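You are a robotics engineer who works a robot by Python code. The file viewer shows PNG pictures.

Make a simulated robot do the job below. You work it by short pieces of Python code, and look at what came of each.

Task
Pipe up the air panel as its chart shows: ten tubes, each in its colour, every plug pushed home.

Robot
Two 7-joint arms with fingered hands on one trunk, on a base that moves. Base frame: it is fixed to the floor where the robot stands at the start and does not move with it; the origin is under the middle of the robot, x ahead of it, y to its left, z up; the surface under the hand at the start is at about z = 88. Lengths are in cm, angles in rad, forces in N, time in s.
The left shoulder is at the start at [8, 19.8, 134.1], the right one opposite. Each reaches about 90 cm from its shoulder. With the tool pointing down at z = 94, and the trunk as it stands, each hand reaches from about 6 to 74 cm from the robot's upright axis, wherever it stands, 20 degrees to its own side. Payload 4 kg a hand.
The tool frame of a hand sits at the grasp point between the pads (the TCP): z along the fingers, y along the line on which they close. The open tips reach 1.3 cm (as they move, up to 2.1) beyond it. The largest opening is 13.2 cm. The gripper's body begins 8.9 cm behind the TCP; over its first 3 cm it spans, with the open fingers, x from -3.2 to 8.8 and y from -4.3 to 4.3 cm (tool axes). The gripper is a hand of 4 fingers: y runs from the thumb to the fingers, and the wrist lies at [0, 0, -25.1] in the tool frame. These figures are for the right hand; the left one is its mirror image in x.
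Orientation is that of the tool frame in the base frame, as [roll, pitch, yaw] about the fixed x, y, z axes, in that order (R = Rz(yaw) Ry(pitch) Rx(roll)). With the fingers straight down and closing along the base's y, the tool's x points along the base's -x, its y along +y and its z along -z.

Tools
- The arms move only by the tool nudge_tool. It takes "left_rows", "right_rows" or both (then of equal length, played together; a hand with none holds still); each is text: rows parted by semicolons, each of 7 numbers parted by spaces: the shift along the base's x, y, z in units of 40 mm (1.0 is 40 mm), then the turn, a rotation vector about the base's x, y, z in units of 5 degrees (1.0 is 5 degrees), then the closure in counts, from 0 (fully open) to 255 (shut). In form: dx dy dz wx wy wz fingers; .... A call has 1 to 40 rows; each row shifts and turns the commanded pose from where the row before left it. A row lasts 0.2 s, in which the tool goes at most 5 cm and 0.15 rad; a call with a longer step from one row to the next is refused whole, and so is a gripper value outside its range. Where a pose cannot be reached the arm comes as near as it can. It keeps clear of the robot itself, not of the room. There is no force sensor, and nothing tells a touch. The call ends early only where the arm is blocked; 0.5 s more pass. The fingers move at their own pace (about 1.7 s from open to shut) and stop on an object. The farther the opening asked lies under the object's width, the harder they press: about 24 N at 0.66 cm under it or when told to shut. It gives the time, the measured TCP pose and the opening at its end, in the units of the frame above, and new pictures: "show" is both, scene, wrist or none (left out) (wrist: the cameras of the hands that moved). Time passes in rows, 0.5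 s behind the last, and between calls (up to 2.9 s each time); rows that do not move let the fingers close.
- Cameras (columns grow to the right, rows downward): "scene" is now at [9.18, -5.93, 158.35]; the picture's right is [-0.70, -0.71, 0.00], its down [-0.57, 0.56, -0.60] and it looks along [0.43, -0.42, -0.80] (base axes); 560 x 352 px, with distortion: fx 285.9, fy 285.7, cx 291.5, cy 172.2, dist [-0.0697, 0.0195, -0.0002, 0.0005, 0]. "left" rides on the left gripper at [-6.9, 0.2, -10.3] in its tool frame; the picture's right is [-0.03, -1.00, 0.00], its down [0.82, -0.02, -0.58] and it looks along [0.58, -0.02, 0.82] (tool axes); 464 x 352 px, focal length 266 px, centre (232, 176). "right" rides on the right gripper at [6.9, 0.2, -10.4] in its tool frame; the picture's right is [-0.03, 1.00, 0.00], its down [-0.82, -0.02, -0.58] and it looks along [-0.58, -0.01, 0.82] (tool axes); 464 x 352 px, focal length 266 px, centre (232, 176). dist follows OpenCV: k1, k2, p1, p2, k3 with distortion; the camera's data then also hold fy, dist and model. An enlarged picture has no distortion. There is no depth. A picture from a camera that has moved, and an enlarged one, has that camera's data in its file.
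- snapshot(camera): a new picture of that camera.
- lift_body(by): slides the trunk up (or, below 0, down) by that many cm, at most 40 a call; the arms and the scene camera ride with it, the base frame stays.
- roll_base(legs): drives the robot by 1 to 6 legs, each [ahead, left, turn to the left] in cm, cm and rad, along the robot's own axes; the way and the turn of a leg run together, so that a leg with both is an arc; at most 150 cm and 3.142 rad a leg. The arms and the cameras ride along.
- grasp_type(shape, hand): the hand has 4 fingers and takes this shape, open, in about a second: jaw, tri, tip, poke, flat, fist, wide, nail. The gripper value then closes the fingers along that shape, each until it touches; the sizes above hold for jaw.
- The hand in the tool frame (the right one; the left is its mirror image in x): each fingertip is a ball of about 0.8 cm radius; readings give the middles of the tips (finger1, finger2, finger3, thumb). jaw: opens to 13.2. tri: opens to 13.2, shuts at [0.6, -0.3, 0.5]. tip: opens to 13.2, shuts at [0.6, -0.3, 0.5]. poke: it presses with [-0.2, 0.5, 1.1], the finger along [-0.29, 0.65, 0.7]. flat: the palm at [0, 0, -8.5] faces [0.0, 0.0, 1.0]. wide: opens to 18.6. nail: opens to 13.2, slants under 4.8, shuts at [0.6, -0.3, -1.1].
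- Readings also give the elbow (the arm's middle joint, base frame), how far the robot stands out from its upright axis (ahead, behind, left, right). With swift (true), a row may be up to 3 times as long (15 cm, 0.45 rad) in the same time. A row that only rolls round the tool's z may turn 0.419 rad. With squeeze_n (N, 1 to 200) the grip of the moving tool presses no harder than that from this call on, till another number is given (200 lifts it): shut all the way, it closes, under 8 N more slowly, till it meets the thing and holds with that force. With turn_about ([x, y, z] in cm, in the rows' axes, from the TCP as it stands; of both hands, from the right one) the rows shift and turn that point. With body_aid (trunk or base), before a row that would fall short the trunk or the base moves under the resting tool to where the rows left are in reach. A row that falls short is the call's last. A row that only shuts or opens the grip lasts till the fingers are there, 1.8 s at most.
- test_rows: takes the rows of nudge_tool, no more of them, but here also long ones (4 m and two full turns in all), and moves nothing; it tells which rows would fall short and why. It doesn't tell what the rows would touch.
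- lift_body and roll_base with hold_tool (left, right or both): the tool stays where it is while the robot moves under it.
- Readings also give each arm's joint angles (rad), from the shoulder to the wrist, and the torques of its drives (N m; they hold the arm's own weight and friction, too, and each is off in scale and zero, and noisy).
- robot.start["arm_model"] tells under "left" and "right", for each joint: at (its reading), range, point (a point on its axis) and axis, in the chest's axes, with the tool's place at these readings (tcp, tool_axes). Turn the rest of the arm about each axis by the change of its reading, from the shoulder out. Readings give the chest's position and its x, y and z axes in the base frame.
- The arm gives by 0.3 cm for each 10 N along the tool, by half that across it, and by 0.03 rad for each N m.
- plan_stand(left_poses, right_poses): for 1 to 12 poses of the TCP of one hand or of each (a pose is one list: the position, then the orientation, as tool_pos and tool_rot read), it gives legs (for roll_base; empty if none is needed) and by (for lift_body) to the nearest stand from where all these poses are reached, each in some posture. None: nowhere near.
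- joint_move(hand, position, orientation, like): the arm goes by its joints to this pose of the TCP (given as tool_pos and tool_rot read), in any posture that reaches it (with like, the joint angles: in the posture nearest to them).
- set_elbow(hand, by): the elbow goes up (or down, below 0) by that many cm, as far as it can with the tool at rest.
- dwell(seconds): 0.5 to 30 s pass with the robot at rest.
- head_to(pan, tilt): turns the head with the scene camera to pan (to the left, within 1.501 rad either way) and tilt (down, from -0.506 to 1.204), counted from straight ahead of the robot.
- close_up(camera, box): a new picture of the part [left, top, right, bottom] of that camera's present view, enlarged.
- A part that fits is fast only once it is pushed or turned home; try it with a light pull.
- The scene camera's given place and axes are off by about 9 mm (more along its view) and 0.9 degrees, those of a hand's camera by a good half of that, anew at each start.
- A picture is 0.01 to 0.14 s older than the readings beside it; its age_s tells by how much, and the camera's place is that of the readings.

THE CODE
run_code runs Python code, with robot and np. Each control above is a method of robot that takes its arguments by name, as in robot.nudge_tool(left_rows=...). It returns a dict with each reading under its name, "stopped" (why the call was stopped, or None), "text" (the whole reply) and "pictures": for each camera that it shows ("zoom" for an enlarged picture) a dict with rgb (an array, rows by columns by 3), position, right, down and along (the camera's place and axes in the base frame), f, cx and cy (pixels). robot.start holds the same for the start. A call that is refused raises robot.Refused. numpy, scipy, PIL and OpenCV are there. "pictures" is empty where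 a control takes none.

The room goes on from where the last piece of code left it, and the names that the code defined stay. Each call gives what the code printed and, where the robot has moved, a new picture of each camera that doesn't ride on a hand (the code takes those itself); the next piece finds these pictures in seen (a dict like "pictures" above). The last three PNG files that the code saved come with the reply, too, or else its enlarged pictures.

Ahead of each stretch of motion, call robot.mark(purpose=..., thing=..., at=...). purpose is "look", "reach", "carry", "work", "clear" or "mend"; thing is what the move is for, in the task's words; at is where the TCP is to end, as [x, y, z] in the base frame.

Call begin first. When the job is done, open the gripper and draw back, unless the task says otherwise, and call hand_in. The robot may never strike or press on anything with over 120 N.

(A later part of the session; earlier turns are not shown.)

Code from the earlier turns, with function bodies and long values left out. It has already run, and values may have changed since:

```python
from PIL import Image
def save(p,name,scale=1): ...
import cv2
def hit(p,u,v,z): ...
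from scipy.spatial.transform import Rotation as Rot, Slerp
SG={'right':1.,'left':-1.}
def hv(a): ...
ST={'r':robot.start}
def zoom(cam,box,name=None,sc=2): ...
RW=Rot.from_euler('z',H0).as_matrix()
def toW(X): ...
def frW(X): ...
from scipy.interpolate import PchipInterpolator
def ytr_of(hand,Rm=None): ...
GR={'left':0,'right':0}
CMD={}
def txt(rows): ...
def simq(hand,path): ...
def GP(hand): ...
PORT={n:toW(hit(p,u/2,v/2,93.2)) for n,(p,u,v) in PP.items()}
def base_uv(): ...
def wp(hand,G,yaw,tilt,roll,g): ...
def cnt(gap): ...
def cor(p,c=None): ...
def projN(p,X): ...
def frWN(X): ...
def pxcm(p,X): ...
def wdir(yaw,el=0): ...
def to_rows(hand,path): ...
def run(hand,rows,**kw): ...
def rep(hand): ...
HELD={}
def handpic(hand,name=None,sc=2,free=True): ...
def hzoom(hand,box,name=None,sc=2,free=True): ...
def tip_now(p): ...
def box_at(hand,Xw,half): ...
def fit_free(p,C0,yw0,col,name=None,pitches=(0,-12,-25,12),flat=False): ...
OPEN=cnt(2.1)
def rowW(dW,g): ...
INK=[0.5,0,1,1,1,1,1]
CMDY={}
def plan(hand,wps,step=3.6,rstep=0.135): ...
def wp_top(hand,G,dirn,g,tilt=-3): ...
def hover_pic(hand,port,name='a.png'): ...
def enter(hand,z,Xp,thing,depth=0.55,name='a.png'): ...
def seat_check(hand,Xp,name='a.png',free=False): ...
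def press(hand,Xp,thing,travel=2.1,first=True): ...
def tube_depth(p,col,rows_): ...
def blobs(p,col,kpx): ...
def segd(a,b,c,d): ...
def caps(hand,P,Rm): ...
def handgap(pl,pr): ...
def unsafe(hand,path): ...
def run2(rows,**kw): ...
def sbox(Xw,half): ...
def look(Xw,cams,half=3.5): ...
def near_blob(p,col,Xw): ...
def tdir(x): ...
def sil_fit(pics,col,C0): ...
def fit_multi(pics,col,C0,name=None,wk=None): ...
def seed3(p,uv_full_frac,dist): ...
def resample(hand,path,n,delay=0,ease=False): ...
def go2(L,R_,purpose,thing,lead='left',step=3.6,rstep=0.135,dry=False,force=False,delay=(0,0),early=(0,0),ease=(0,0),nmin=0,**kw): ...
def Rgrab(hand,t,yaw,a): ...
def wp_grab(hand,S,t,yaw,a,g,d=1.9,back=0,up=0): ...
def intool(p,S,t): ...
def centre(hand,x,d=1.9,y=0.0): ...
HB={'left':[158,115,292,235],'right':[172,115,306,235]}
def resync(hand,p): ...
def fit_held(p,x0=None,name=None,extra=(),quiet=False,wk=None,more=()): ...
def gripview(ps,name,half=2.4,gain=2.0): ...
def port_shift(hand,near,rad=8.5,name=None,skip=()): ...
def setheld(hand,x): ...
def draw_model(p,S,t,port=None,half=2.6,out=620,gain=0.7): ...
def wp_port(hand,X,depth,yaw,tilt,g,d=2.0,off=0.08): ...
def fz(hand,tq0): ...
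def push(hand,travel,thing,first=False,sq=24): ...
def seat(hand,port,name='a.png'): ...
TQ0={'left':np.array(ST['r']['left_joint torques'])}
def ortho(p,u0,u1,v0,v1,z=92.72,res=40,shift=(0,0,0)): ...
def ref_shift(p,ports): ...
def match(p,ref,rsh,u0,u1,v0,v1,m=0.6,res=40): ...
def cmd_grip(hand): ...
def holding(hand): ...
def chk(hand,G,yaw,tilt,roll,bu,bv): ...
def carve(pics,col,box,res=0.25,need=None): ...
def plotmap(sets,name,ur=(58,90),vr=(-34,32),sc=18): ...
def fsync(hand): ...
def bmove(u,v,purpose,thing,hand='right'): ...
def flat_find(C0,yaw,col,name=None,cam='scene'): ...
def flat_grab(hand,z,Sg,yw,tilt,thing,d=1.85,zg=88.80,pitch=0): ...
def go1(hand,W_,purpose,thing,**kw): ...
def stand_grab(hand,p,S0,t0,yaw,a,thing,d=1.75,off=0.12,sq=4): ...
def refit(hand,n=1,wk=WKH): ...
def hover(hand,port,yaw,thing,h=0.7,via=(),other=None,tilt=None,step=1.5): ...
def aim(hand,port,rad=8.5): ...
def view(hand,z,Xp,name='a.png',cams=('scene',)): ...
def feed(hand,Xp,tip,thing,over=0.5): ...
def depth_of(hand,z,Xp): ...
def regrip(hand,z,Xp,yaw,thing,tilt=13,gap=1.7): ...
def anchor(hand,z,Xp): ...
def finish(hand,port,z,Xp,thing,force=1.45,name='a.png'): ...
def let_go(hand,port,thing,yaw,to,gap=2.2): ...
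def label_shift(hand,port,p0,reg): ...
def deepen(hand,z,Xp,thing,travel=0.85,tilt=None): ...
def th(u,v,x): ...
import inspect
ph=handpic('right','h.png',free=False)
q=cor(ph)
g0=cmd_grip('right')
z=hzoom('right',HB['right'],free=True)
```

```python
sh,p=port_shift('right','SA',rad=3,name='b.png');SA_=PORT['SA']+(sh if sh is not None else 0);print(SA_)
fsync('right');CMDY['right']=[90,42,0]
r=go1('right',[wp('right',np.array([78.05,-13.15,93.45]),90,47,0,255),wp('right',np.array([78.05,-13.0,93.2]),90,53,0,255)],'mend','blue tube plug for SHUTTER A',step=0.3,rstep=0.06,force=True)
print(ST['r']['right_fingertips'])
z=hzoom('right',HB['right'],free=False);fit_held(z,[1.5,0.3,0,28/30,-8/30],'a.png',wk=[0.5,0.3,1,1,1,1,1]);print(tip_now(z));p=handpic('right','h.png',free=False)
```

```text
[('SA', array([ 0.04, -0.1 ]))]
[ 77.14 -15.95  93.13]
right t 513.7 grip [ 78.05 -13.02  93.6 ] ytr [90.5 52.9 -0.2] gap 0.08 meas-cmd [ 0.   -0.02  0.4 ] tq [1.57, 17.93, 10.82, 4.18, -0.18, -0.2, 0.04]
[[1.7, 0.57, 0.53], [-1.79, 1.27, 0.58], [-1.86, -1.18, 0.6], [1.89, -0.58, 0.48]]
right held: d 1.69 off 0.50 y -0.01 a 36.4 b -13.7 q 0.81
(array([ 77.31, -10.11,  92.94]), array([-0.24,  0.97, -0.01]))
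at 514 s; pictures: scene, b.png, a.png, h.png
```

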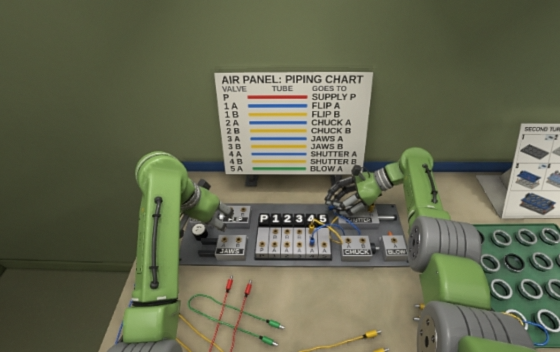

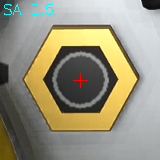

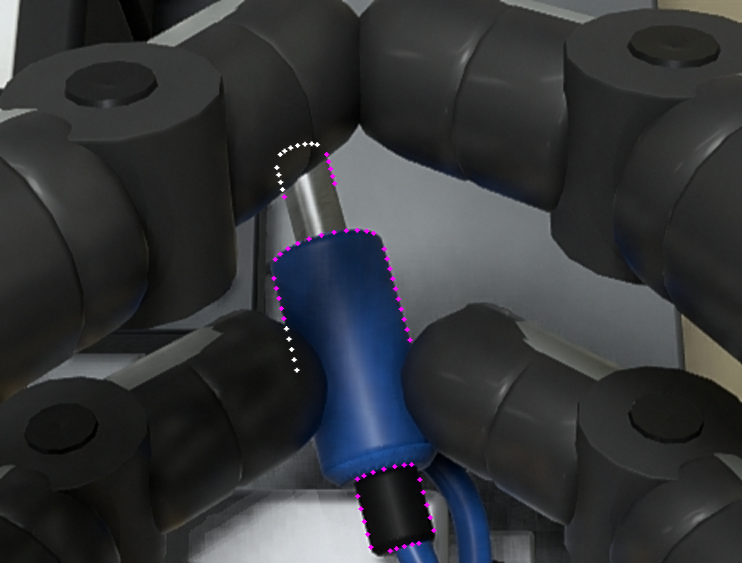

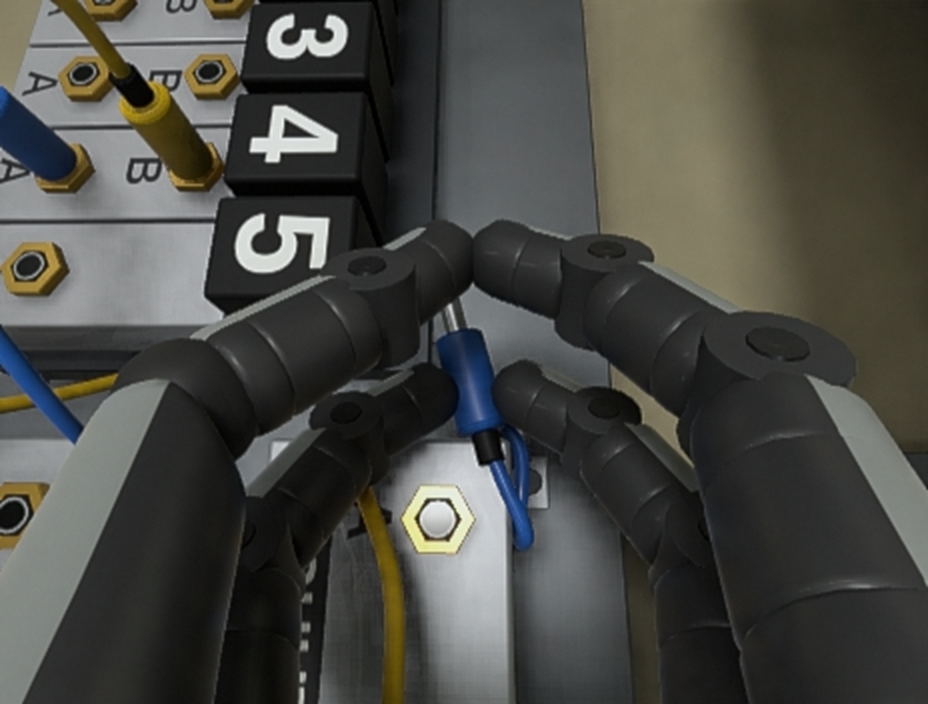

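```python
TQ0['right']=np.array(ST['r']['right_joint torques']);print(ST['r']['chest position'])
push('right',0.4,'blue tube plug for SHUTTER A');print(ST['r']['right_fingertips'],ST['r']['chest position'])
z=hzoom('right',HB['right'],free=False);fit_held(z,[1.6,0.45,0,25/30,-12/30],'a.png',wk=[0.5,0.3,1,1,1,1,1]);print(tip_now(z))
```

```text
[17.68, -29.46, 136.07]
right t 514.3 grip [ 78.12 -12.95  93.01] meas-cmd [0.07 0.05 0.21] F [-0.9  0.5  2.1]
[[1.7, 0.57, 0.53], [-1.79, 1.27, 0.58], [-1.86, -1.18, 0.6], [1.89, -0.58, 0.48]] [17.69, -29.43, 136.07]
right held: d 1.87 off 0.51 y 0.02 a 17.4 b -14.0 q 0.80
(array([ 77.37, -10.13,  91.56]), array([-0.25,  0.91, -0.33]))
at 515 s; pictures: scene, a.png
```

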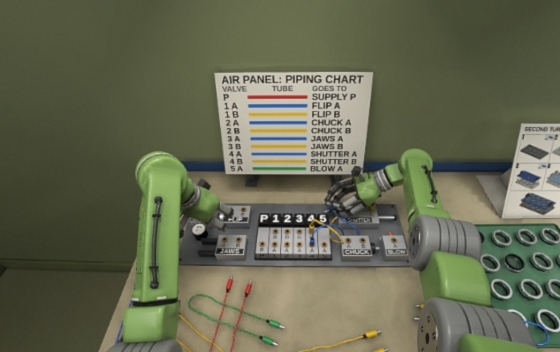

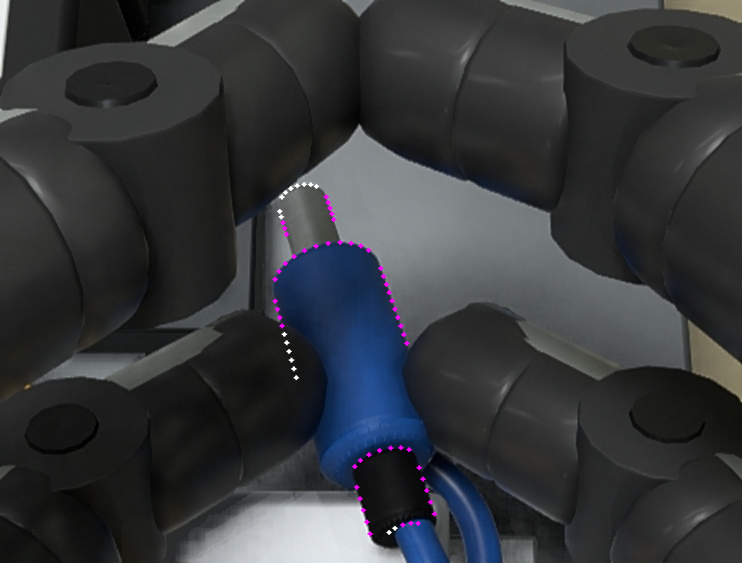

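```python
from scipy.spatial.transform import Slerp
def planR(hand,keys,step=3.6,rstep=0.135,pt=None):
    """keys: (place of the tool point pt in the panel frame, tool axes, grip)"""
    pt=GP(hand) if pt is None else pt;P0,R0=CMD[hand];K=[(toW(P0+R0@pt),R0,GR[hand])]+list(keys)
    seg=[max(0.3,np.linalg.norm(b[0]-a[0])/step,Rot.from_matrix(b[1]@a[1].T).magnitude()/rstep) for a,b in zip(K[:-1],K[1:])];t=np.r_[0,np.cumsum(seg)]
    f=PchipInterpolator(t,np.array([k[0] for k in K],float),axis=0);Q=Rot.from_matrix(np.array([k[1] for k in K])).as_quat()
    for i in range(1,len(Q)):
        if Q[i]@Q[i-1]<0: Q[i]*=-1
    fq=PchipInterpolator(t,Q,axis=0)
    def at(x):
        Rm=Rot.from_quat(fq(x)).as_matrix();return frW(f(x))-Rm@pt,Rm
    tt=np.linspace(0,t[-1],160);prs=[at(x) for x in tt];dp=np.linalg.norm(np.diff([p for p,_ in prs],axis=0),axis=1)/step;Rs=Rot.from_matrix(np.array([r for _,r in prs]))
    c=np.r_[0,np.cumsum(np.maximum(dp,(Rs[1:]*Rs[:-1].inv()).magnitude()/rstep)+1e-6)];n=max(1,int(np.ceil(c[-1])));fr=np.arange(1,n+1)/n
    if n>3: fr=np.r_[0.45/n,np.linspace(1.35/n,1-1.2/n,n-1),1-0.4/n,1.0]
    xs=np.interp(fr*c[-1],c,tt);xs[-1]=t[-1]
    return [(*at(x),K[1:][int(np.searchsorted(t[1:],x-1e-9).clip(0,len(K)-2))][2]) for x in xs]
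_plan0=globals().get('_plan0',plan)
def plan(hand,wps,step=3.6,rstep=0.135):
    if isinstance(wps[0],tuple): return planR(hand,wps,step,rstep)
    return _plan0(hand,wps,step,rstep)
src=inspect.getsource(go2).replace("for h in W_: CMDY[h]=list(W_[h][-1][3:6]);rep(h)","for h in W_: CMDY[h]=list(ytr_of(h,W_[h][-1][1])) if isinstance(W_[h][-1],tuple) else list(W_[h][-1][3:6]);rep(h)")
GO2SRC=src;exec(src)
def Rup(hand,psi,t=None,lean=(0,0)):
    """tool axes that make the held plug point straight down, camera side towards psi (deg)"""
    t=HELD[hand]['t'] if t is None else t;c=np.array([SG[hand],0,0.]);c=c-t*(c@t);c/=np.linalg.norm(c)
    T=RW@np.array([lean[0],lean[1],-1.]);T/=np.linalg.norm(T);C=RW@wdir(psi);C-=T*(C@T);C/=np.linalg.norm(C)
    return np.stack([T,C,np.cross(T,C)],1)@np.stack([t,c,np.cross(t,c)],1).T
def key_tip(hand,X,Rm,g=255): return (toW(frW(X)+Rm@(GP(hand)-HELD[hand]['tip'])),Rm,g)
fsync('right');Rm=Rup('right',108);R0=CMD['right'][1];Rmid=Slerp([0,1],Rot.from_matrix([R0,Rm]))(0.35).as_matrix()
K=[(cmd_grip('right')+[-0.1,0.1,0.7],R0,255),(np.array([77.8,-13.3,95.7]),Rmid,255),key_tip('right',SA_+[0,0,0.8],Rm)]
path=plan('right',K,1.0,0.11);print(np.array([toW(p+r@HELD['right']['tip']) for p,r,_ in path]).round(1),ytr_of('right',Rm))
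r=go1('right',K,'carry','blue tube plug for SHUTTER A',step=1.0,rstep=0.11)
if r:
    print(ST['r']['right_fingertips']);z=refit('right');print(tip_now(z));p=handpic('right','h.png');view('right',z,SA_)
```

```text
[[ 77.3 -10.1  92. ]
 [ 77.2 -10.1  92.7]
 [ 77.2 -10.4  93. ]
 [ 77.2 -10.7  93.1]
 [ 77.2 -11.1  93.1]
 [ 77.2 -11.5  93.2]
 [ 77.2 -11.9  93.2]
 [ 77.2 -12.4  93.3]
 [ 77.2 -12.9  93.4]
 [ 77.2 -13.4  93.6]
 [ 77.2 -14.   93.7]
 [ 77.2 -14.6  93.8]
 [ 77.2 -15.2  93.9]
 [ 77.1 -15.7  93.9]
 [ 77.1 -16.   93.9]] [-30.02  22.23 140.21]
right t 523.1 grip [ 76.77 -15.56  96.99] ytr [-29.2  22.  139.2] gap 0.08 meas-cmd [-0.16 -0.07 -0.07] tq [-0.26, 15.15, 12.28, 6.13, -0.29, -0.01, 0.1]
[[1.7, 0.57, 0.53], [-1.83, 1.17, 0.55], [-1.83, -1.11, 0.59], [1.89, -0.58, 0.48]]
right held: d 1.80 off 0.58 y -0.00 a 26.3 b -9.4 q 0.80
(array([ 77.01, -15.59,  93.8 ]), array([ 0.01,  0.18, -0.98]))
at 523 s; pictures: scene, h.png, a.png
```

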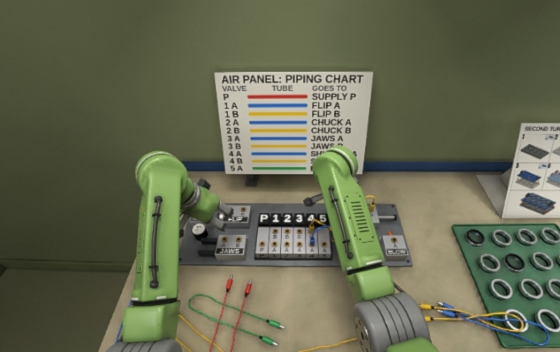

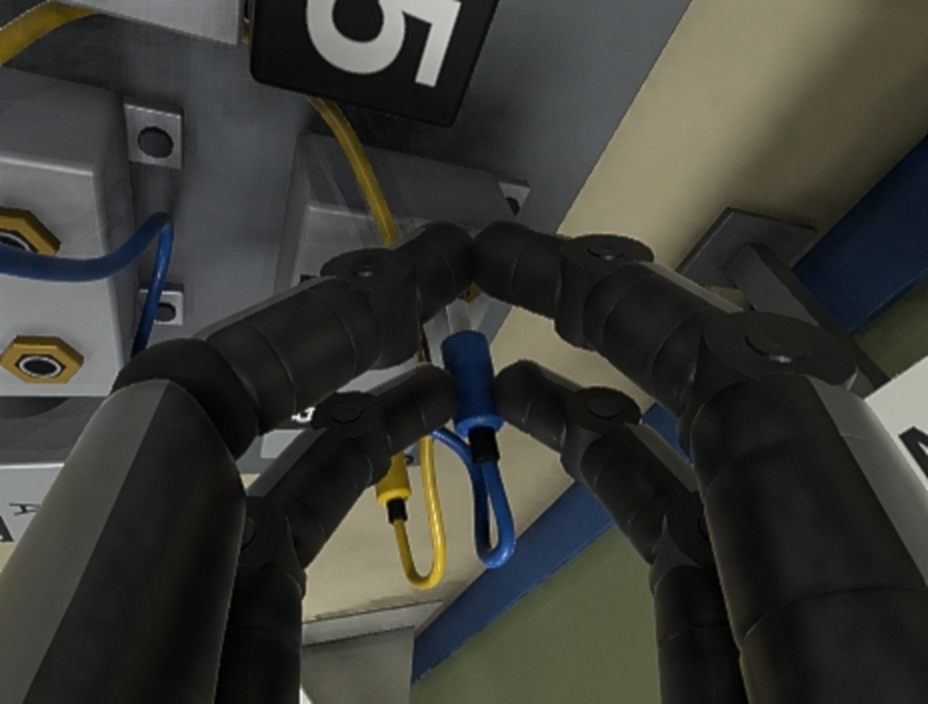

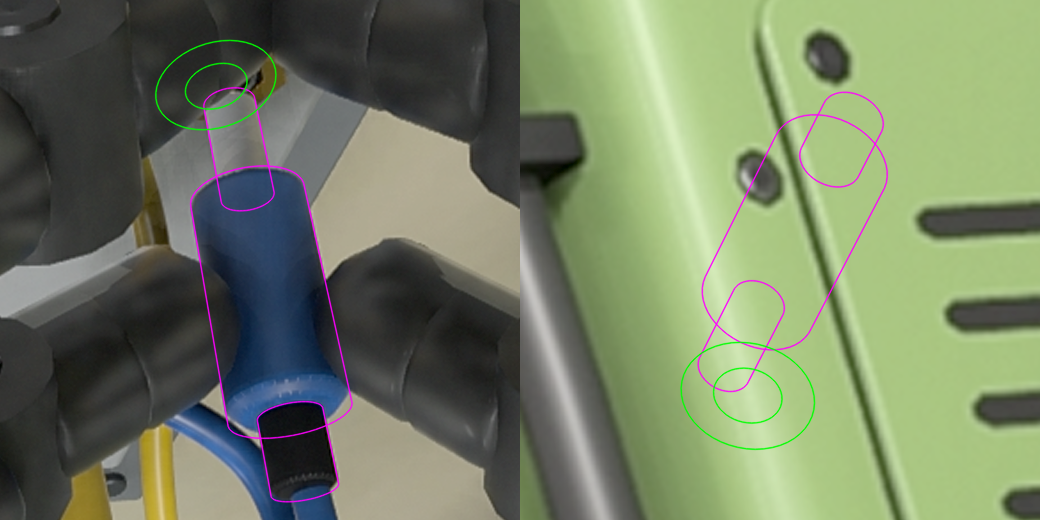

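```python
zt=hzoom('right',box_at('right',SA_,1.6));q=cor(zt);im=cv2.resize(np.clip(255*(np.asarray(zt['rgb'])/255.)**0.6,0,255).astype(np.uint8),None,fx=2,fy=2,interpolation=cv2.INTER_CUBIC)
def poly(im,q,X,col,sc=2,closed=True): cv2.polylines(im,[np.round(projN(q,frWN(np.array(X,float)))*sc*16).astype(np.int32)],closed,col,1,cv2.LINE_AA,4)
def draw_port(im,q,X,sc=2):
    a=np.linspace(0,2*np.pi,40,endpoint=False);c=np.stack([np.cos(a),np.sin(a),0*a],1);h=np.arange(6)*np.pi/3;hx=np.stack([np.cos(h),np.sin(h),0*h],1)
    poly(im,q,X+0.385*c,(0,255,0),sc);poly(im,q,X+0.92*hx,(0,255,255),sc)
draw_port(im,q,SA_);Image.fromarray(im).save('a.png')
sh,p=port_shift('right','SA',rad=12,name='b.png',skip=('SA',))
print(ST['r']['right_joint angles'],ST['r']['chest position'])
o=ortho(p,70,82,-28,-10,res=40);o=np.clip(255*(o/255.)**0.6,0,255).astype(np.uint8)
for u_ in (72.3,79): cv2.line(o,(0,int((82-u_)*40)),(720,int((82-u_)*40)),(255,0,0),1)
for v_ in (-14,-26): cv2.line(o,(int((-10-v_)*40),0),(int((-10-v_)*40),480),(255,0,0),1)
Image.fromarray(o).save('c.png')
```

```text
[('CB', array([0.01, 0.04]))]
[-0.225, 0.052, 0.92, 0.967, 0.417, -2.016, 0.489] [17.72, -29.44, 136.01]
at 523 s; pictures: a.png, b.png, c.png
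```

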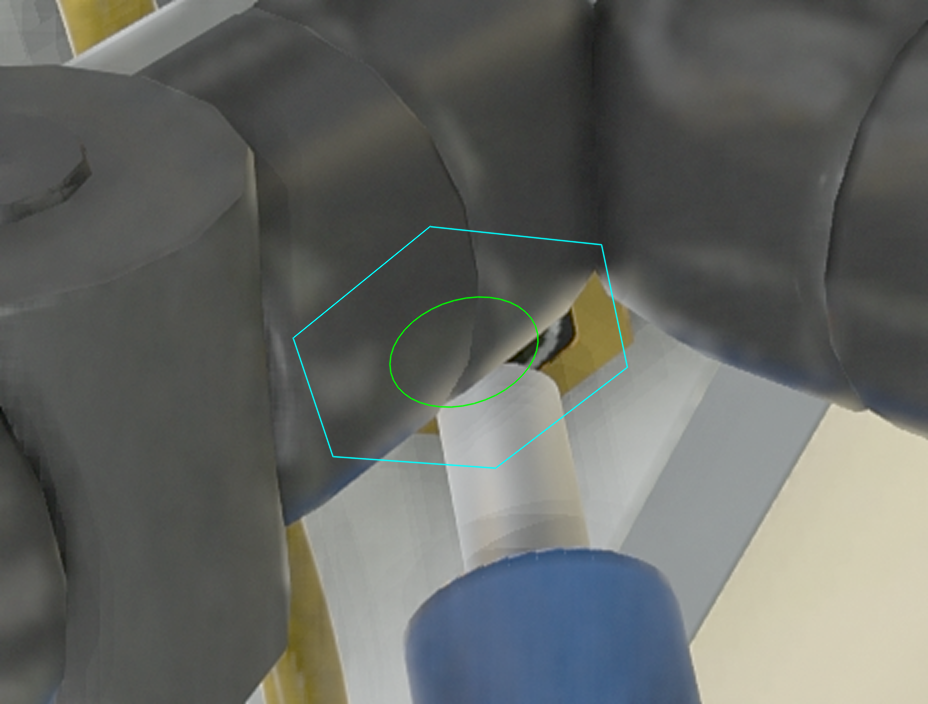

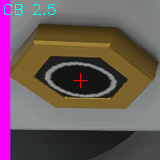

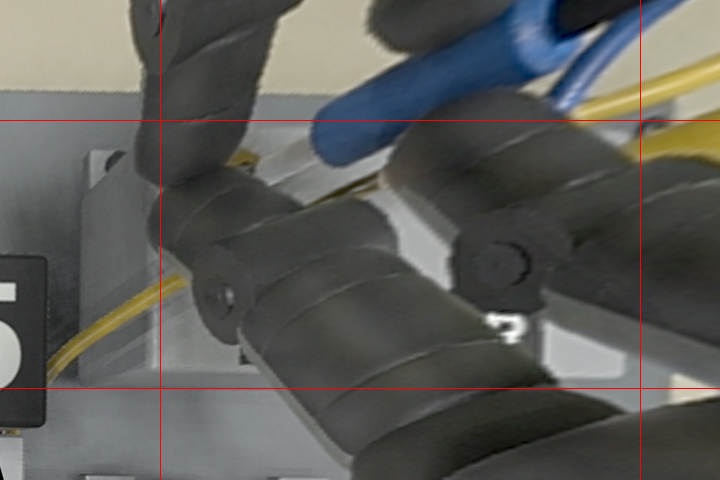

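```python
Xp=toW(hit(q,(464+18)/2,(352-24)/2,93.13));print(Xp)
resync('right',z);Rm=Rup('right',108);print(ytr_of('right',Rm))
r=go1('right',[key_tip('right',Xp+[0,0,0.5],Rm)],'carry','blue tube plug for SHUTTER A',step=0.5,rstep=0.07)
z=refit('right');tip,t=tip_now(z);print(tip-Xp,t)
zt=hzoom('right',box_at('right',Xp,1.6));q=cor(zt);im=cv2.resize(np.clip(255*(np.asarray(zt['rgb'])/255.)**0.6,0,255).astype(np.uint8),None,fx=2,fy=2,interpolation=cv2.INTER_CUBIC);draw_port(im,q,Xp);Image.fromarray(im).save('a.png')
sh,p=port_shift('right','SA',rad=12,skip=('SA',));print(z['P']-CMD['right'][0])
```

```text
[ 77.18 -15.78  93.13]
[-49.18  27.8  159.58]
right t 524.1 grip [ 76.97 -15.25  96.56] ytr [-49.5  27.5 159.8] gap 0.08 meas-cmd [ 0.01 -0.01 -0.14] tq [0.25, 15.21, 12.4, 6.44, -0.5, -0.08, -0.05]
right held: d 1.80 off 0.60 y -0.00 a 26.7 b -9.1 q 0.81
[0.   0.04 0.31] [-0.    0.01 -1.  ]
[('CB', array([0.01, 0.06]))]
[ 0.02  0.02 -0.17]
at 524 s; pictures: scene, a.png
```

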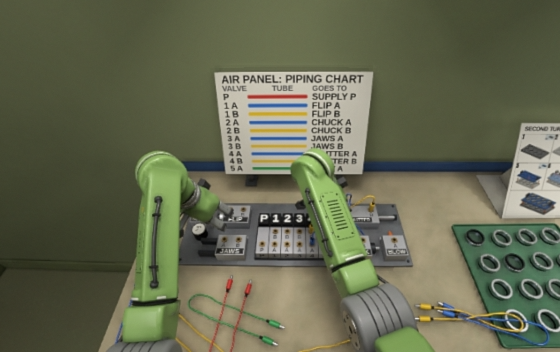

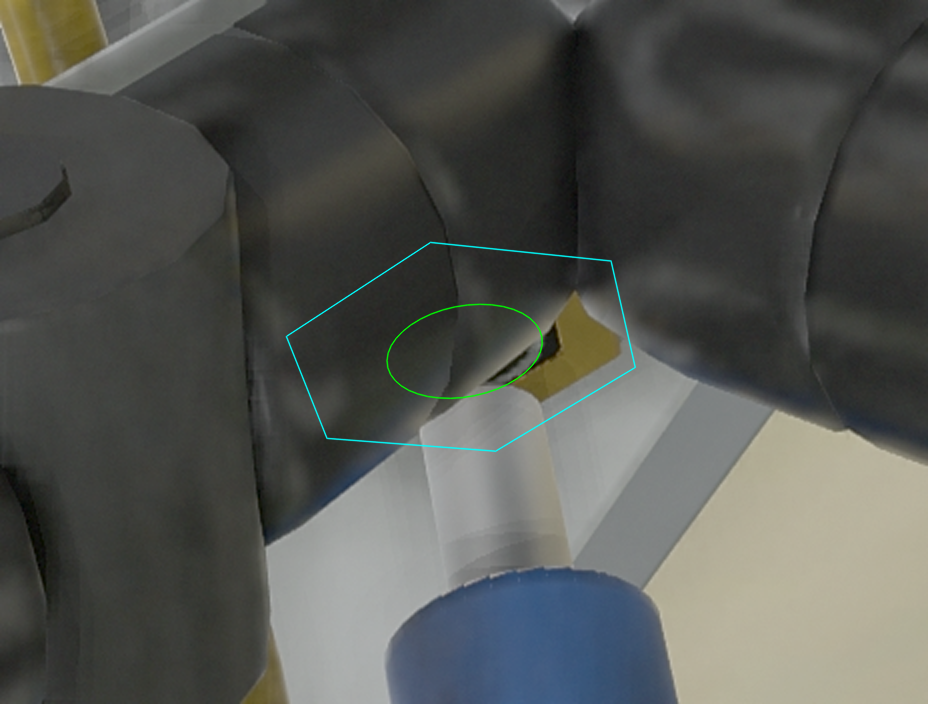

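```python
Xp=Xp+[-0.02,0.04,0];z=feed('right',Xp,tip,'blue tube plug into SHUTTER A',over=0.75);print('depth',depth_of('right',z,Xp),ST['r']['right_fingertips'][1:3]);view('right',z,Xp,cams=())
```

```text
right held: d 1.78 off 0.69 y -0.00 a 27.8 b -10.0 q 0.79
t 525.4 F [-0.4 -0.2  3.2] tip-port [ 0.02 -0.13 -0.47] axis [-0.02  0.02 -1.  ]
depth 0.3781946932431026 [[-1.83, 1.17, 0.55], [-1.82, -1.12, 0.48]]
at 525 s; pictures: scene, a.png
```

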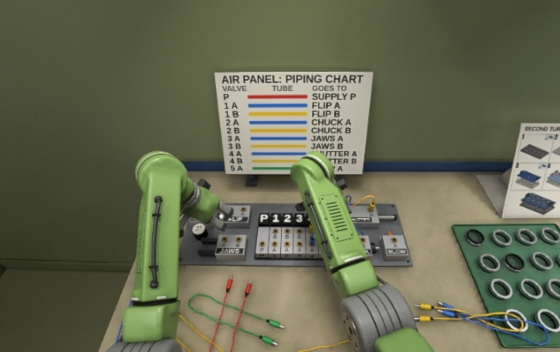

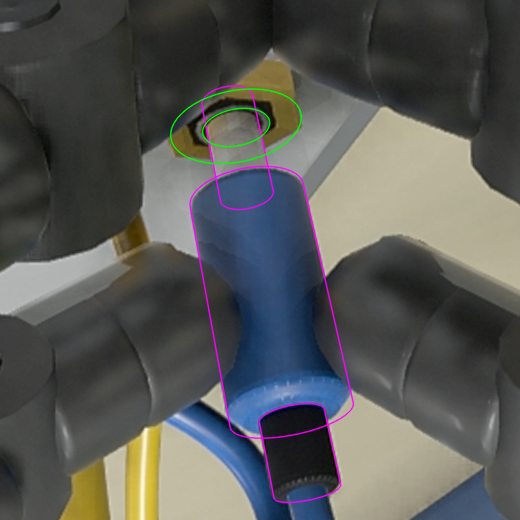

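```python
robot.mark(purpose='work',thing='blue tube plug into SHUTTER A',at=list((CMD['right'][0]-[0,0,0.35]).round(1)))
dl=-0.05*wdir(108)+[0,0,-0.2];run('right',[rowW(dl,255),rowW(dl,255)]);print(fz('right',TQ0['right']).round(1),ST['r']['right_fingertips'][1:3])
z=refit('right',wk=INK);tip,t=tip_now(z);print(tip-Xp,t,'depth',depth_of('right',z,Xp),z['P']-CMD['right'][0]);view('right',z,Xp,cams=())
```

```text
[ 0.1 -0.6  4. ] [[-1.83, 1.17, 0.55], [-1.82, -1.12, 0.48]]
right held: d 1.69 off 0.67 y 0.01 a 29.8 b -10.0 q 0.75
[-0.02 -0.08 -0.76] [-0.03  0.05 -1.  ] depth 0.6780413438738293 [-0.   -0.03  0.14]
at 526 s; pictures: scene, a.png
```

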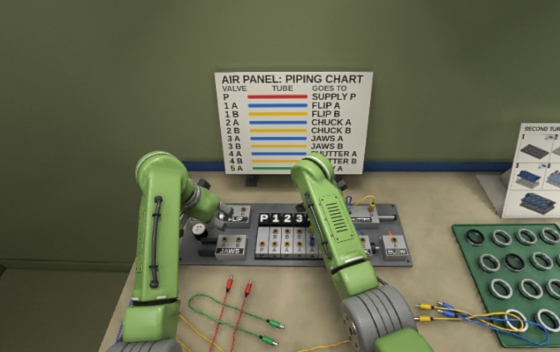

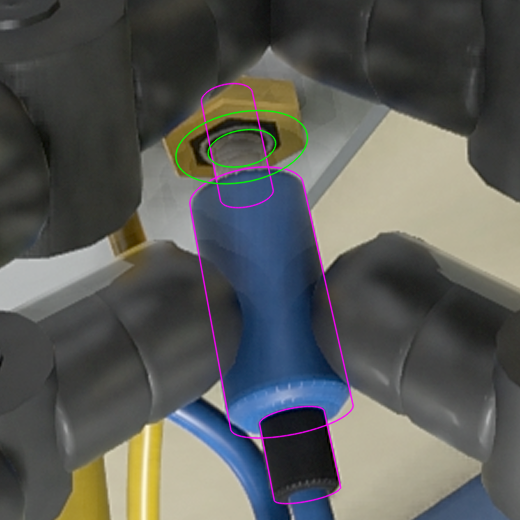

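```python
Xp=Xp+[-0.05,0.03,0];th_='blue tube plug into SHUTTER A'
z_=regrip('right',z,Xp,-72,th_);view('right',z_,Xp,cams=())
```

```text
depth 0.65 lag 0.14
right t 529.2 grip [ 77.12 -15.67  95.65] ytr [-73.2  12.8 180.9] gap 1.65 meas-cmd [ 0.04 -0.05  0.03] tq [-0.59, 17.59, 13.02, 6.45, -0.25, -0.13, 0.03]
right held: d 1.88 off 0.37 y -0.07 a 15.3 b 1.3 q 0.88
tip-port [ 0.01 -0.11 -0.68] axis [ 0.01  0.05 -1.  ] depth 0.53
at 529 s; pictures: scene, a.png
```

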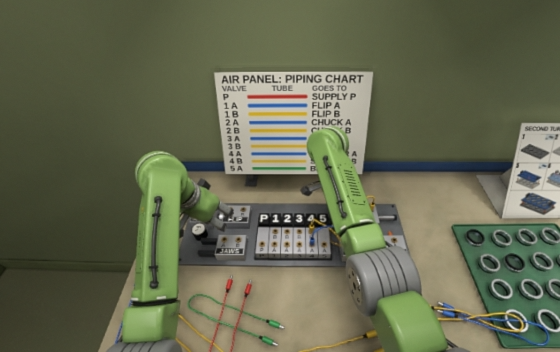

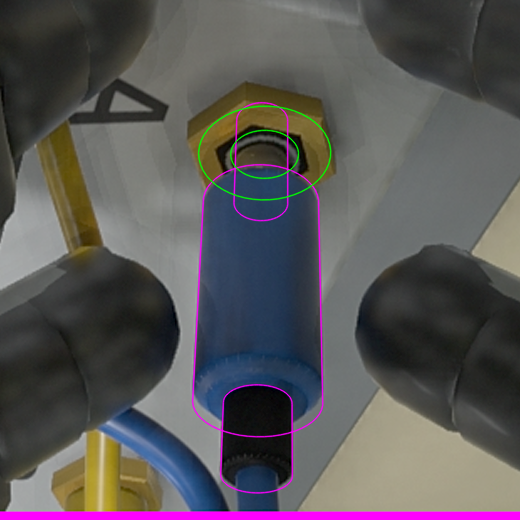

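```python
PORT['SA']=Xp.copy();ok=finish('right','SA',z_,Xp,th_);print(ok)
```

```text
in tool: d 1.76 off 0.23 y -0.07 a 15.3 b 1.3
anchored by -0.19, depth 0.55
pressed: lag 1.22 F [-4.2 -0.6 19. ] tips [[-1.8, 1.1, 0.41], [-1.72, -0.93, 0.42]]
right held: d 1.22 off 0.13 y 0.01 a 17.0 b -2.9 q 0.48
depth by size 1.23, by port axis 1.17
right t 533.0 grip [ 77.12 -15.6   94.7 ] meas-cmd [ 0.06  0.05 -0.11] F [-1.   3.  -1.3]
right held: d 1.49 off 0.32 y 0.06 a 15.4 b -1.6 q 0.70
depth by size 1.30, by port axis 1.13
True
at 533 s; pictures: scene, a.png
```

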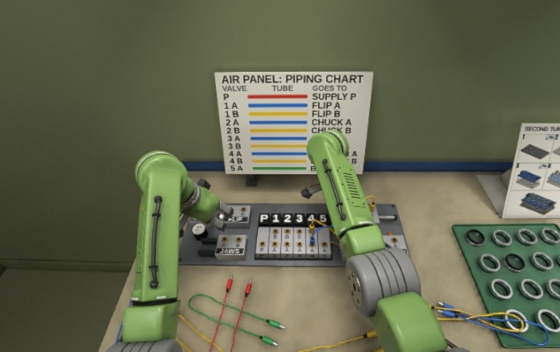

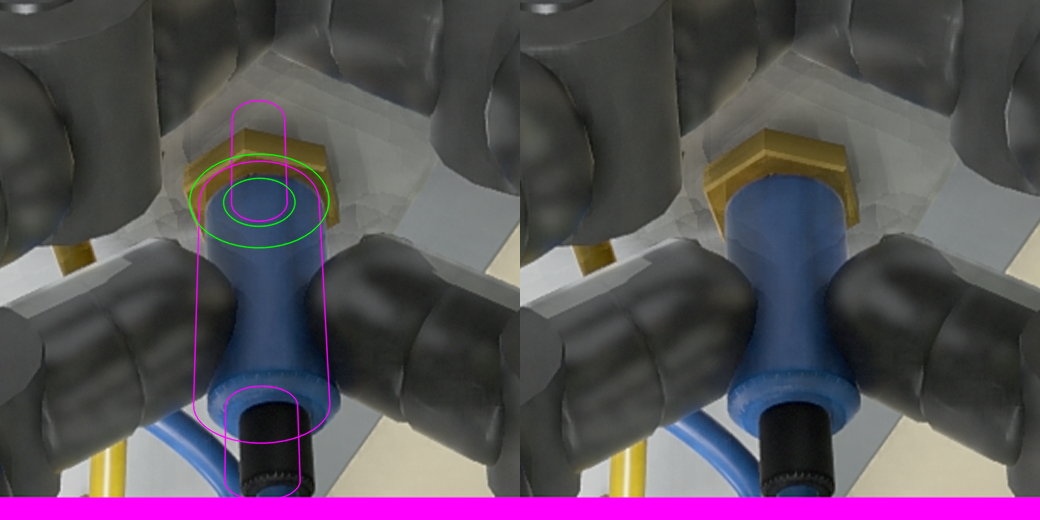

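```python
zt=hzoom('right',box_at('right',Xp+[0,0,0.2],1.3),free=False);q=cor(zt);im0=cv2.resize(np.clip(255*(np.asarray(zt['rgb'])/255.)**0.6,0,255).astype(np.uint8),None,fx=2,fy=2,interpolation=cv2.INTER_CUBIC);im=im0.copy();draw_port(im,q,Xp)
a_=np.linspace(0,2*np.pi,40,endpoint=False);cc=np.stack([np.cos(a_),np.sin(a_),0*a_],1);poly(im,q,Xp+0.643*cc,(255,0,255));h_=np.arange(6)*np.pi/3;hx=np.stack([np.cos(h_),np.sin(h_),0*h_],1);poly(im,q,Xp+0.92*hx-[0,0,0.41],(255,0,0))
Image.fromarray(np.vstack([im0[100:500],im[100:500]])).save('a.png')
print(q['along'],pxcm(q,frW(Xp))*2)
```

```text
[-0.1  -0.73 -0.67] 220.0223443937887
at 533 s; pictures: a.png
```

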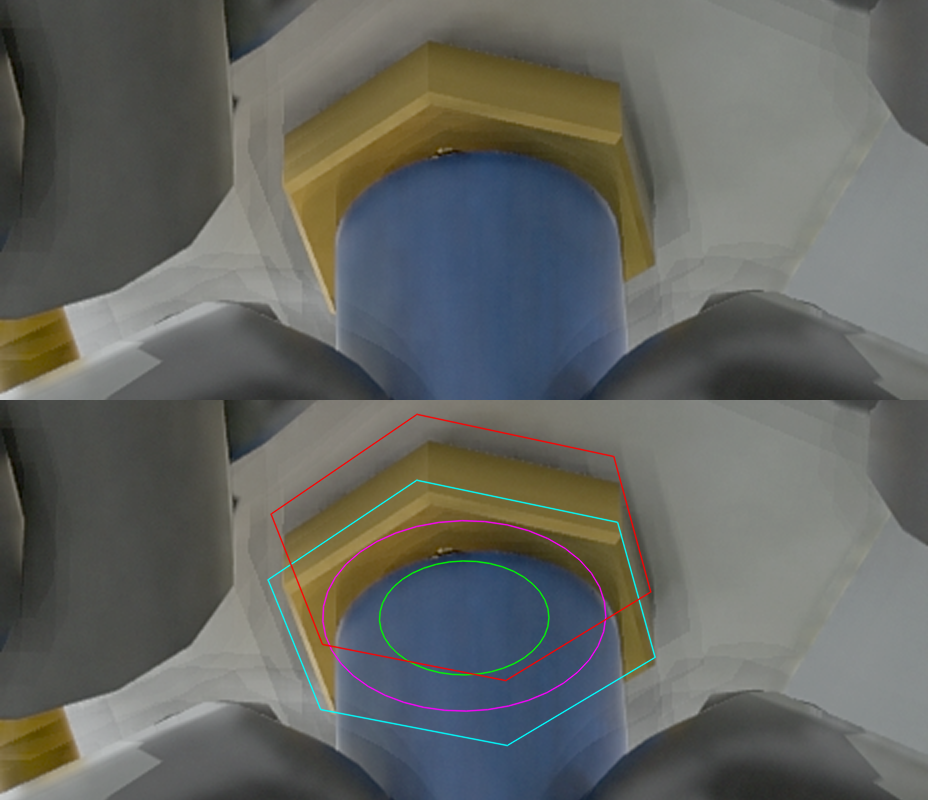

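```python
for bu in (0,3,6):
    print(bu,chk('left',[43.7,-18.8,88.8],-75,62,0,bu,0),chk('left',[39.7,-19.8,88.8],-75,62,0,bu,0),chk('right',[50,-6,90.7],20,18,180,bu,0),chk('right',PORT['3B']+[0,0,2],-25,15,180,bu,0),chk('left',[50,-6,134],-75,140,5,bu,0))
Lw_=let_go('right','SA','blue tube at SHUTTER A',-72,np.array([68,-27,108.]))
g0=cmd_grip('right');Lw_=[Lw_[0],wp('right',np.array([74.5,-13.5,104.5]),-45,18,180,cnt(2.1)),wp('right',np.array([68,-27,108.]),20,18,180,cnt(2.1))]
r=go1('right',Lw_,'clear','blue tube at SHUTTER A',step=3.0)
if r: bmove(3,0,'reach','yellow tube for 3B and JAWS B','left')
```

```text
0 (True, array([ 48.,   5.,  12.,  17., 107.,  47.])) (True, array([ 46.,   2.,   9.,  19., 106.,  43.])) (True, array([ 41.,   5.,  13.,  18., 107.,  86.])) (False, array([ 61.,  28.,  34.,  10., 123.,  73.])) (False, array([ 43.,   9.,  16.,  18., 108.,  61.]))
3 (True, array([ 47.,   2.,   9.,  19., 106.,  45.])) (True, array([ 45.,  -1.,   7.,  20., 106.,  40.])) (True, array([ 39.,   2.,  10.,  19., 106.,  87.])) (False, array([ 58.,  25.,  31.,  10., 120.,  79.])) (False, array([ 41.,   6.,  14.,  18., 107.,  59.]))
6 (True, array([ 45.,  -0.,   7.,  20., 106.,  43.])) (True, array([ 43.,  -3.,   6.,  22., 107.,  37.])) (True, array([ 36.,  -0.,   7.,  20., 106.,  87.])) (False, array([ 55.,  22.,  28.,  11., 117.,  85.])) (True, array([ 38.,   3.,  11.,  19., 107.,  58.]))
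rows 16 hand gap [18. 16. 18. 20. 24. 28. 33. 38. 39.] min 16.5 tcp dist [34. 32. 32. 32. 34. 37. 41. 46. 47.]
right True D,out,ex,ey,ez,bend
 [[ 56.  23.  30.  14. 118.  93.]
 [ 49.  21.  27.  14. 115. 107.]
 [ 43.  18.  25.  16. 112. 111.]
 [ 38.  16.  23.  21. 111. 115.]
 [ 38.  16.  23.  24. 111. 118.]]
at 534 s; pictures: scene
```

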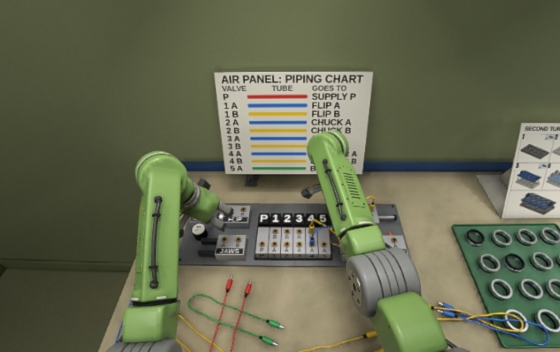

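```python
for bu,bv in ((-6,0),(-7,-3),(-4,-8)):
    print(bu,bv,chk('left',[43.7,-18.8,88.8],-75,62,0,bu,bv),chk('left',[39.7,-19.8,88.8],-75,62,0,bu,bv),chk('right',[52,-8,90.7],20,18,180,bu,bv))
Lw_=[Lw_[0],wp('right',np.array([74.5,-13.5,103.]),-45,16,180,cnt(2.1)),wp('right',np.array([73,-27,104.]),15,16,180,cnt(2.1))]
Lw_[1]=wp('right',np.array([74.0,-13.5,104.]),-45,16,180,cnt(2.1));Lw_[2]=wp('right',np.array([73.5,-25,105.5]),15,15,180,cnt(2.1))
r=go1('right',Lw_,'clear','blue tube at SHUTTER A',step=3.0)
if r: bmove(-7,-2,'reach','yellow tube for 3B and JAWS B','left');print(base_uv());p=robot.snapshot(camera='scene')['pictures']['scene'];save(p,'s.png',2)
```

```text
-6 0 (False, array([ 52.,  10.,  17.,  15., 108.,  49.])) (True, array([ 50.,   7.,  14.,  16., 107.,  47.])) (False, array([ 47.,  12.,  19.,  17., 109.,  83.]))
-7 -3 (False, array([ 52.,  10.,  17.,  16., 108.,  53.])) (True, array([ 50.,   6.,  14.,  17., 107.,  51.])) (False, array([ 49.,  14.,  21.,  16., 110.,  81.]))
-4 -8 (False, array([ 49.,   5.,  13.,  18., 107.,  59.])) (True, array([ 46.,   2.,   9.,  19., 106.,  57.])) (False, array([ 48.,  12.,  19.,  15., 109.,  82.]))
right t 537.8 grip [ 73.49 -25.23 105.5 ] ytr [ 16.7  15.  178.2] gap 2.14 meas-cmd [-0.01 -0.23  0.  ] tq [-0.9, 13.69, 12.09, 6.16, 0.06, 0.23, 0.04]
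base [ -7.16  -2.06 135.95] [-2.75, -22.34, -0.427]
[ -7.16  -2.06 135.95]
at 540 s; pictures: scene, s.png
```

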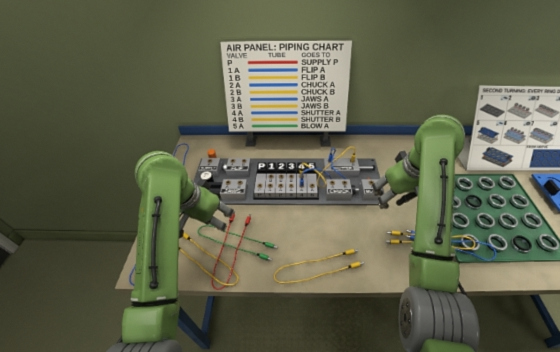

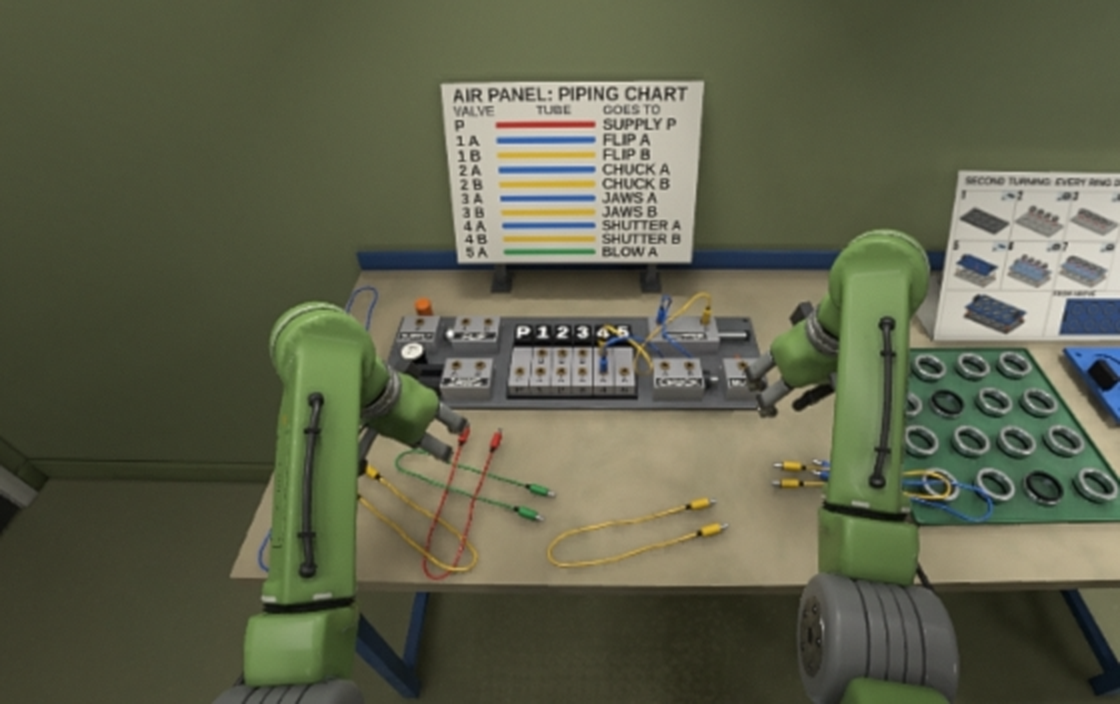

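```python
zp=zoom('scene',[285,135,385,205],'b.png',2)
Sg,yw=flat_find(np.array([43.7,-18.8]),-75,'y','a.png');S2,yw2=flat_find(np.array([39.7,-19.8]),-75,'y')
print(cmd_grip('left'),CMDY,GR,ST['r']['left_joint angles'])
for tl in (62,66,70,73):
    W_=[wp('left',np.array([47,0,100.]),-60,35,90,OPEN),wp('left',np.r_[(Sg-1.85*wdir(yw))[:2],91.4],yw,tl,0,OPEN),wp('left',np.r_[(Sg-1.85*wdir(yw))[:2],88.8],yw,tl,0,OPEN)];path=plan('left',W_)
    print(tl,unsafe('left',path)[0],simq('left',path)[-1].round(2),robot.test_rows(left_rows=txt(to_rows('left',path)))['text'][:150])
```

```text
plug [ 43.81 -18.82  88.66] yaw -76.5 res 0.013
plug [ 39.86 -19.84  88.66] yaw -74.3 res 0.015
[ 47.92  16.04 103.17] {'left': [-25, 20, 180], 'right': [15, 15, 180]} {'left': 212, 'right': 214} [0.075, -0.466, 1.52, 0.993, 0.923, -2.159, -1.278]
62 False [-0.37 -0.23  1.15  0.44  1.41 -1.1   0.4   0.  ] every row is in reach
left fingertips at the last pose, as now bent (base frame): [[38.5, -60.2, 91.7], [38.8, -58.5, 88.6], [35.1, -57.8, 88.6], [34.
66 False [-0.35 -0.22  1.1   0.45  1.52 -1.1   0.3   0.  ] every row is in reach
left fingertips at the last pose, as now bent (base frame): [[38.5, -59.9, 91.8], [38.8, -58.5, 88.6], [35.1, -57.8, 88.6], [34.
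70 False [-0.34 -0.21  1.05  0.45  1.64 -1.11  0.2   0.  ] every row is in reach
left fingertips at the last pose, as now bent (base frame): [[38.6, -59.7, 92.0], [38.8, -58.5, 88.6], [35.1, -57.8, 88.6], [34.
73 False [-0.33 -0.19  1.01  0.45  1.72 -1.12  0.13  0.  ] every row is in reach
left fingertips at the last pose, as now bent (base frame): [[38.6, -59.5, 92.0], [38.8, -58.5, 88.6], [35.1, -57.8, 88.6], [34.
at 540 s; pictures: scene, b.png, a.png
```

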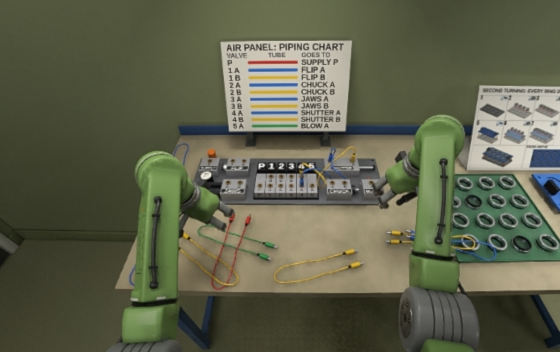

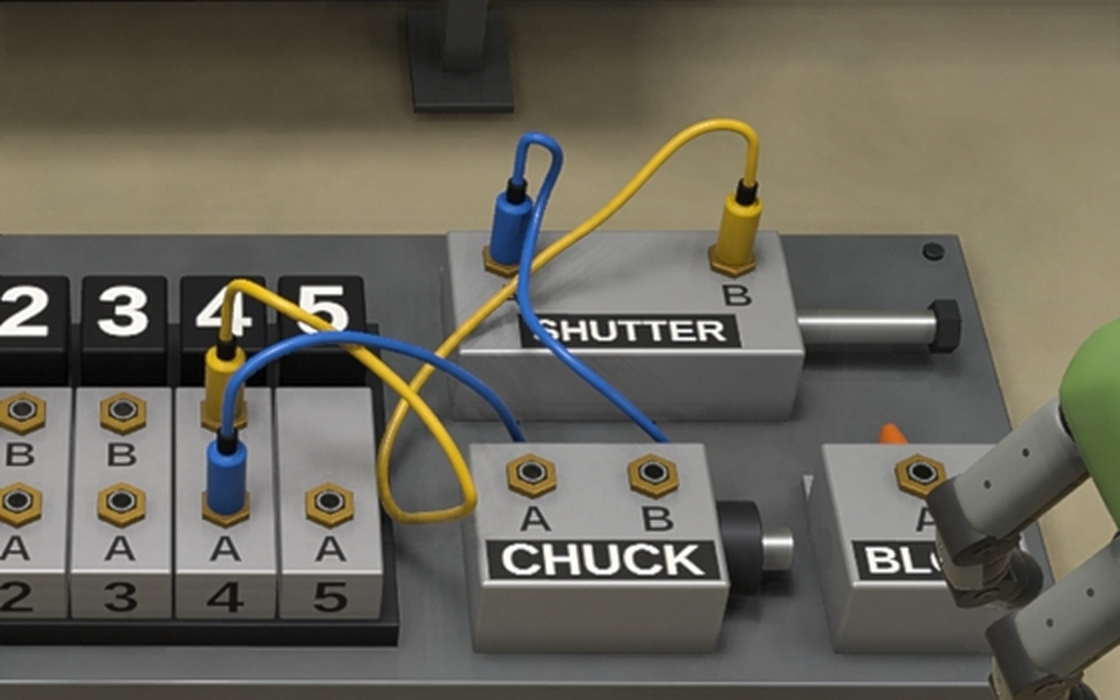

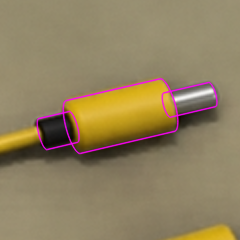

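```python
def G_flat(Sg,yw,z,d=1.9,dy=0): return np.r_[(Sg-d*wdir(yw)+dy*wdir(yw+90))[:2],z]
T1='yellow tube for 3B and JAWS B';NAR=cnt(1.8)
W_=[wp('left',np.array([47,-2,99.]),-62,42,75,NAR),wp('left',G_flat(Sg,yw,91.4,dy=0.15),yw-4,72,0,NAR)]
r=go1('left',W_,'reach',T1)
if r:
    z=hzoom('left',box_at('left',Sg-1.0*wdir(yw),3.0));print(fit_free(z,Sg-1.3*wdir(yw),yw,'y','a.png',flat=True));handpic('left','h.png')
```

```text
left t 544.8 grip [ 44.01 -18.21  91.19] ytr [-80.1  72.    0.1] gap 1.88 meas-cmd [ 0.2  -0.   -0.21] tq [-0.41, 12.1, 11.25, 5.13, 1.17, 0.12, 0.07]
shoulder [ 44.13 -19.87  88.66] yaw -76.4 pitch -0.4 score 49/70
(array([ 44.13, -19.87,  88.66]), np.float64(-76.3739096525811), np.float64(-0.3953240054284842))
at 545 s; pictures: scene, a.png, h.png
```

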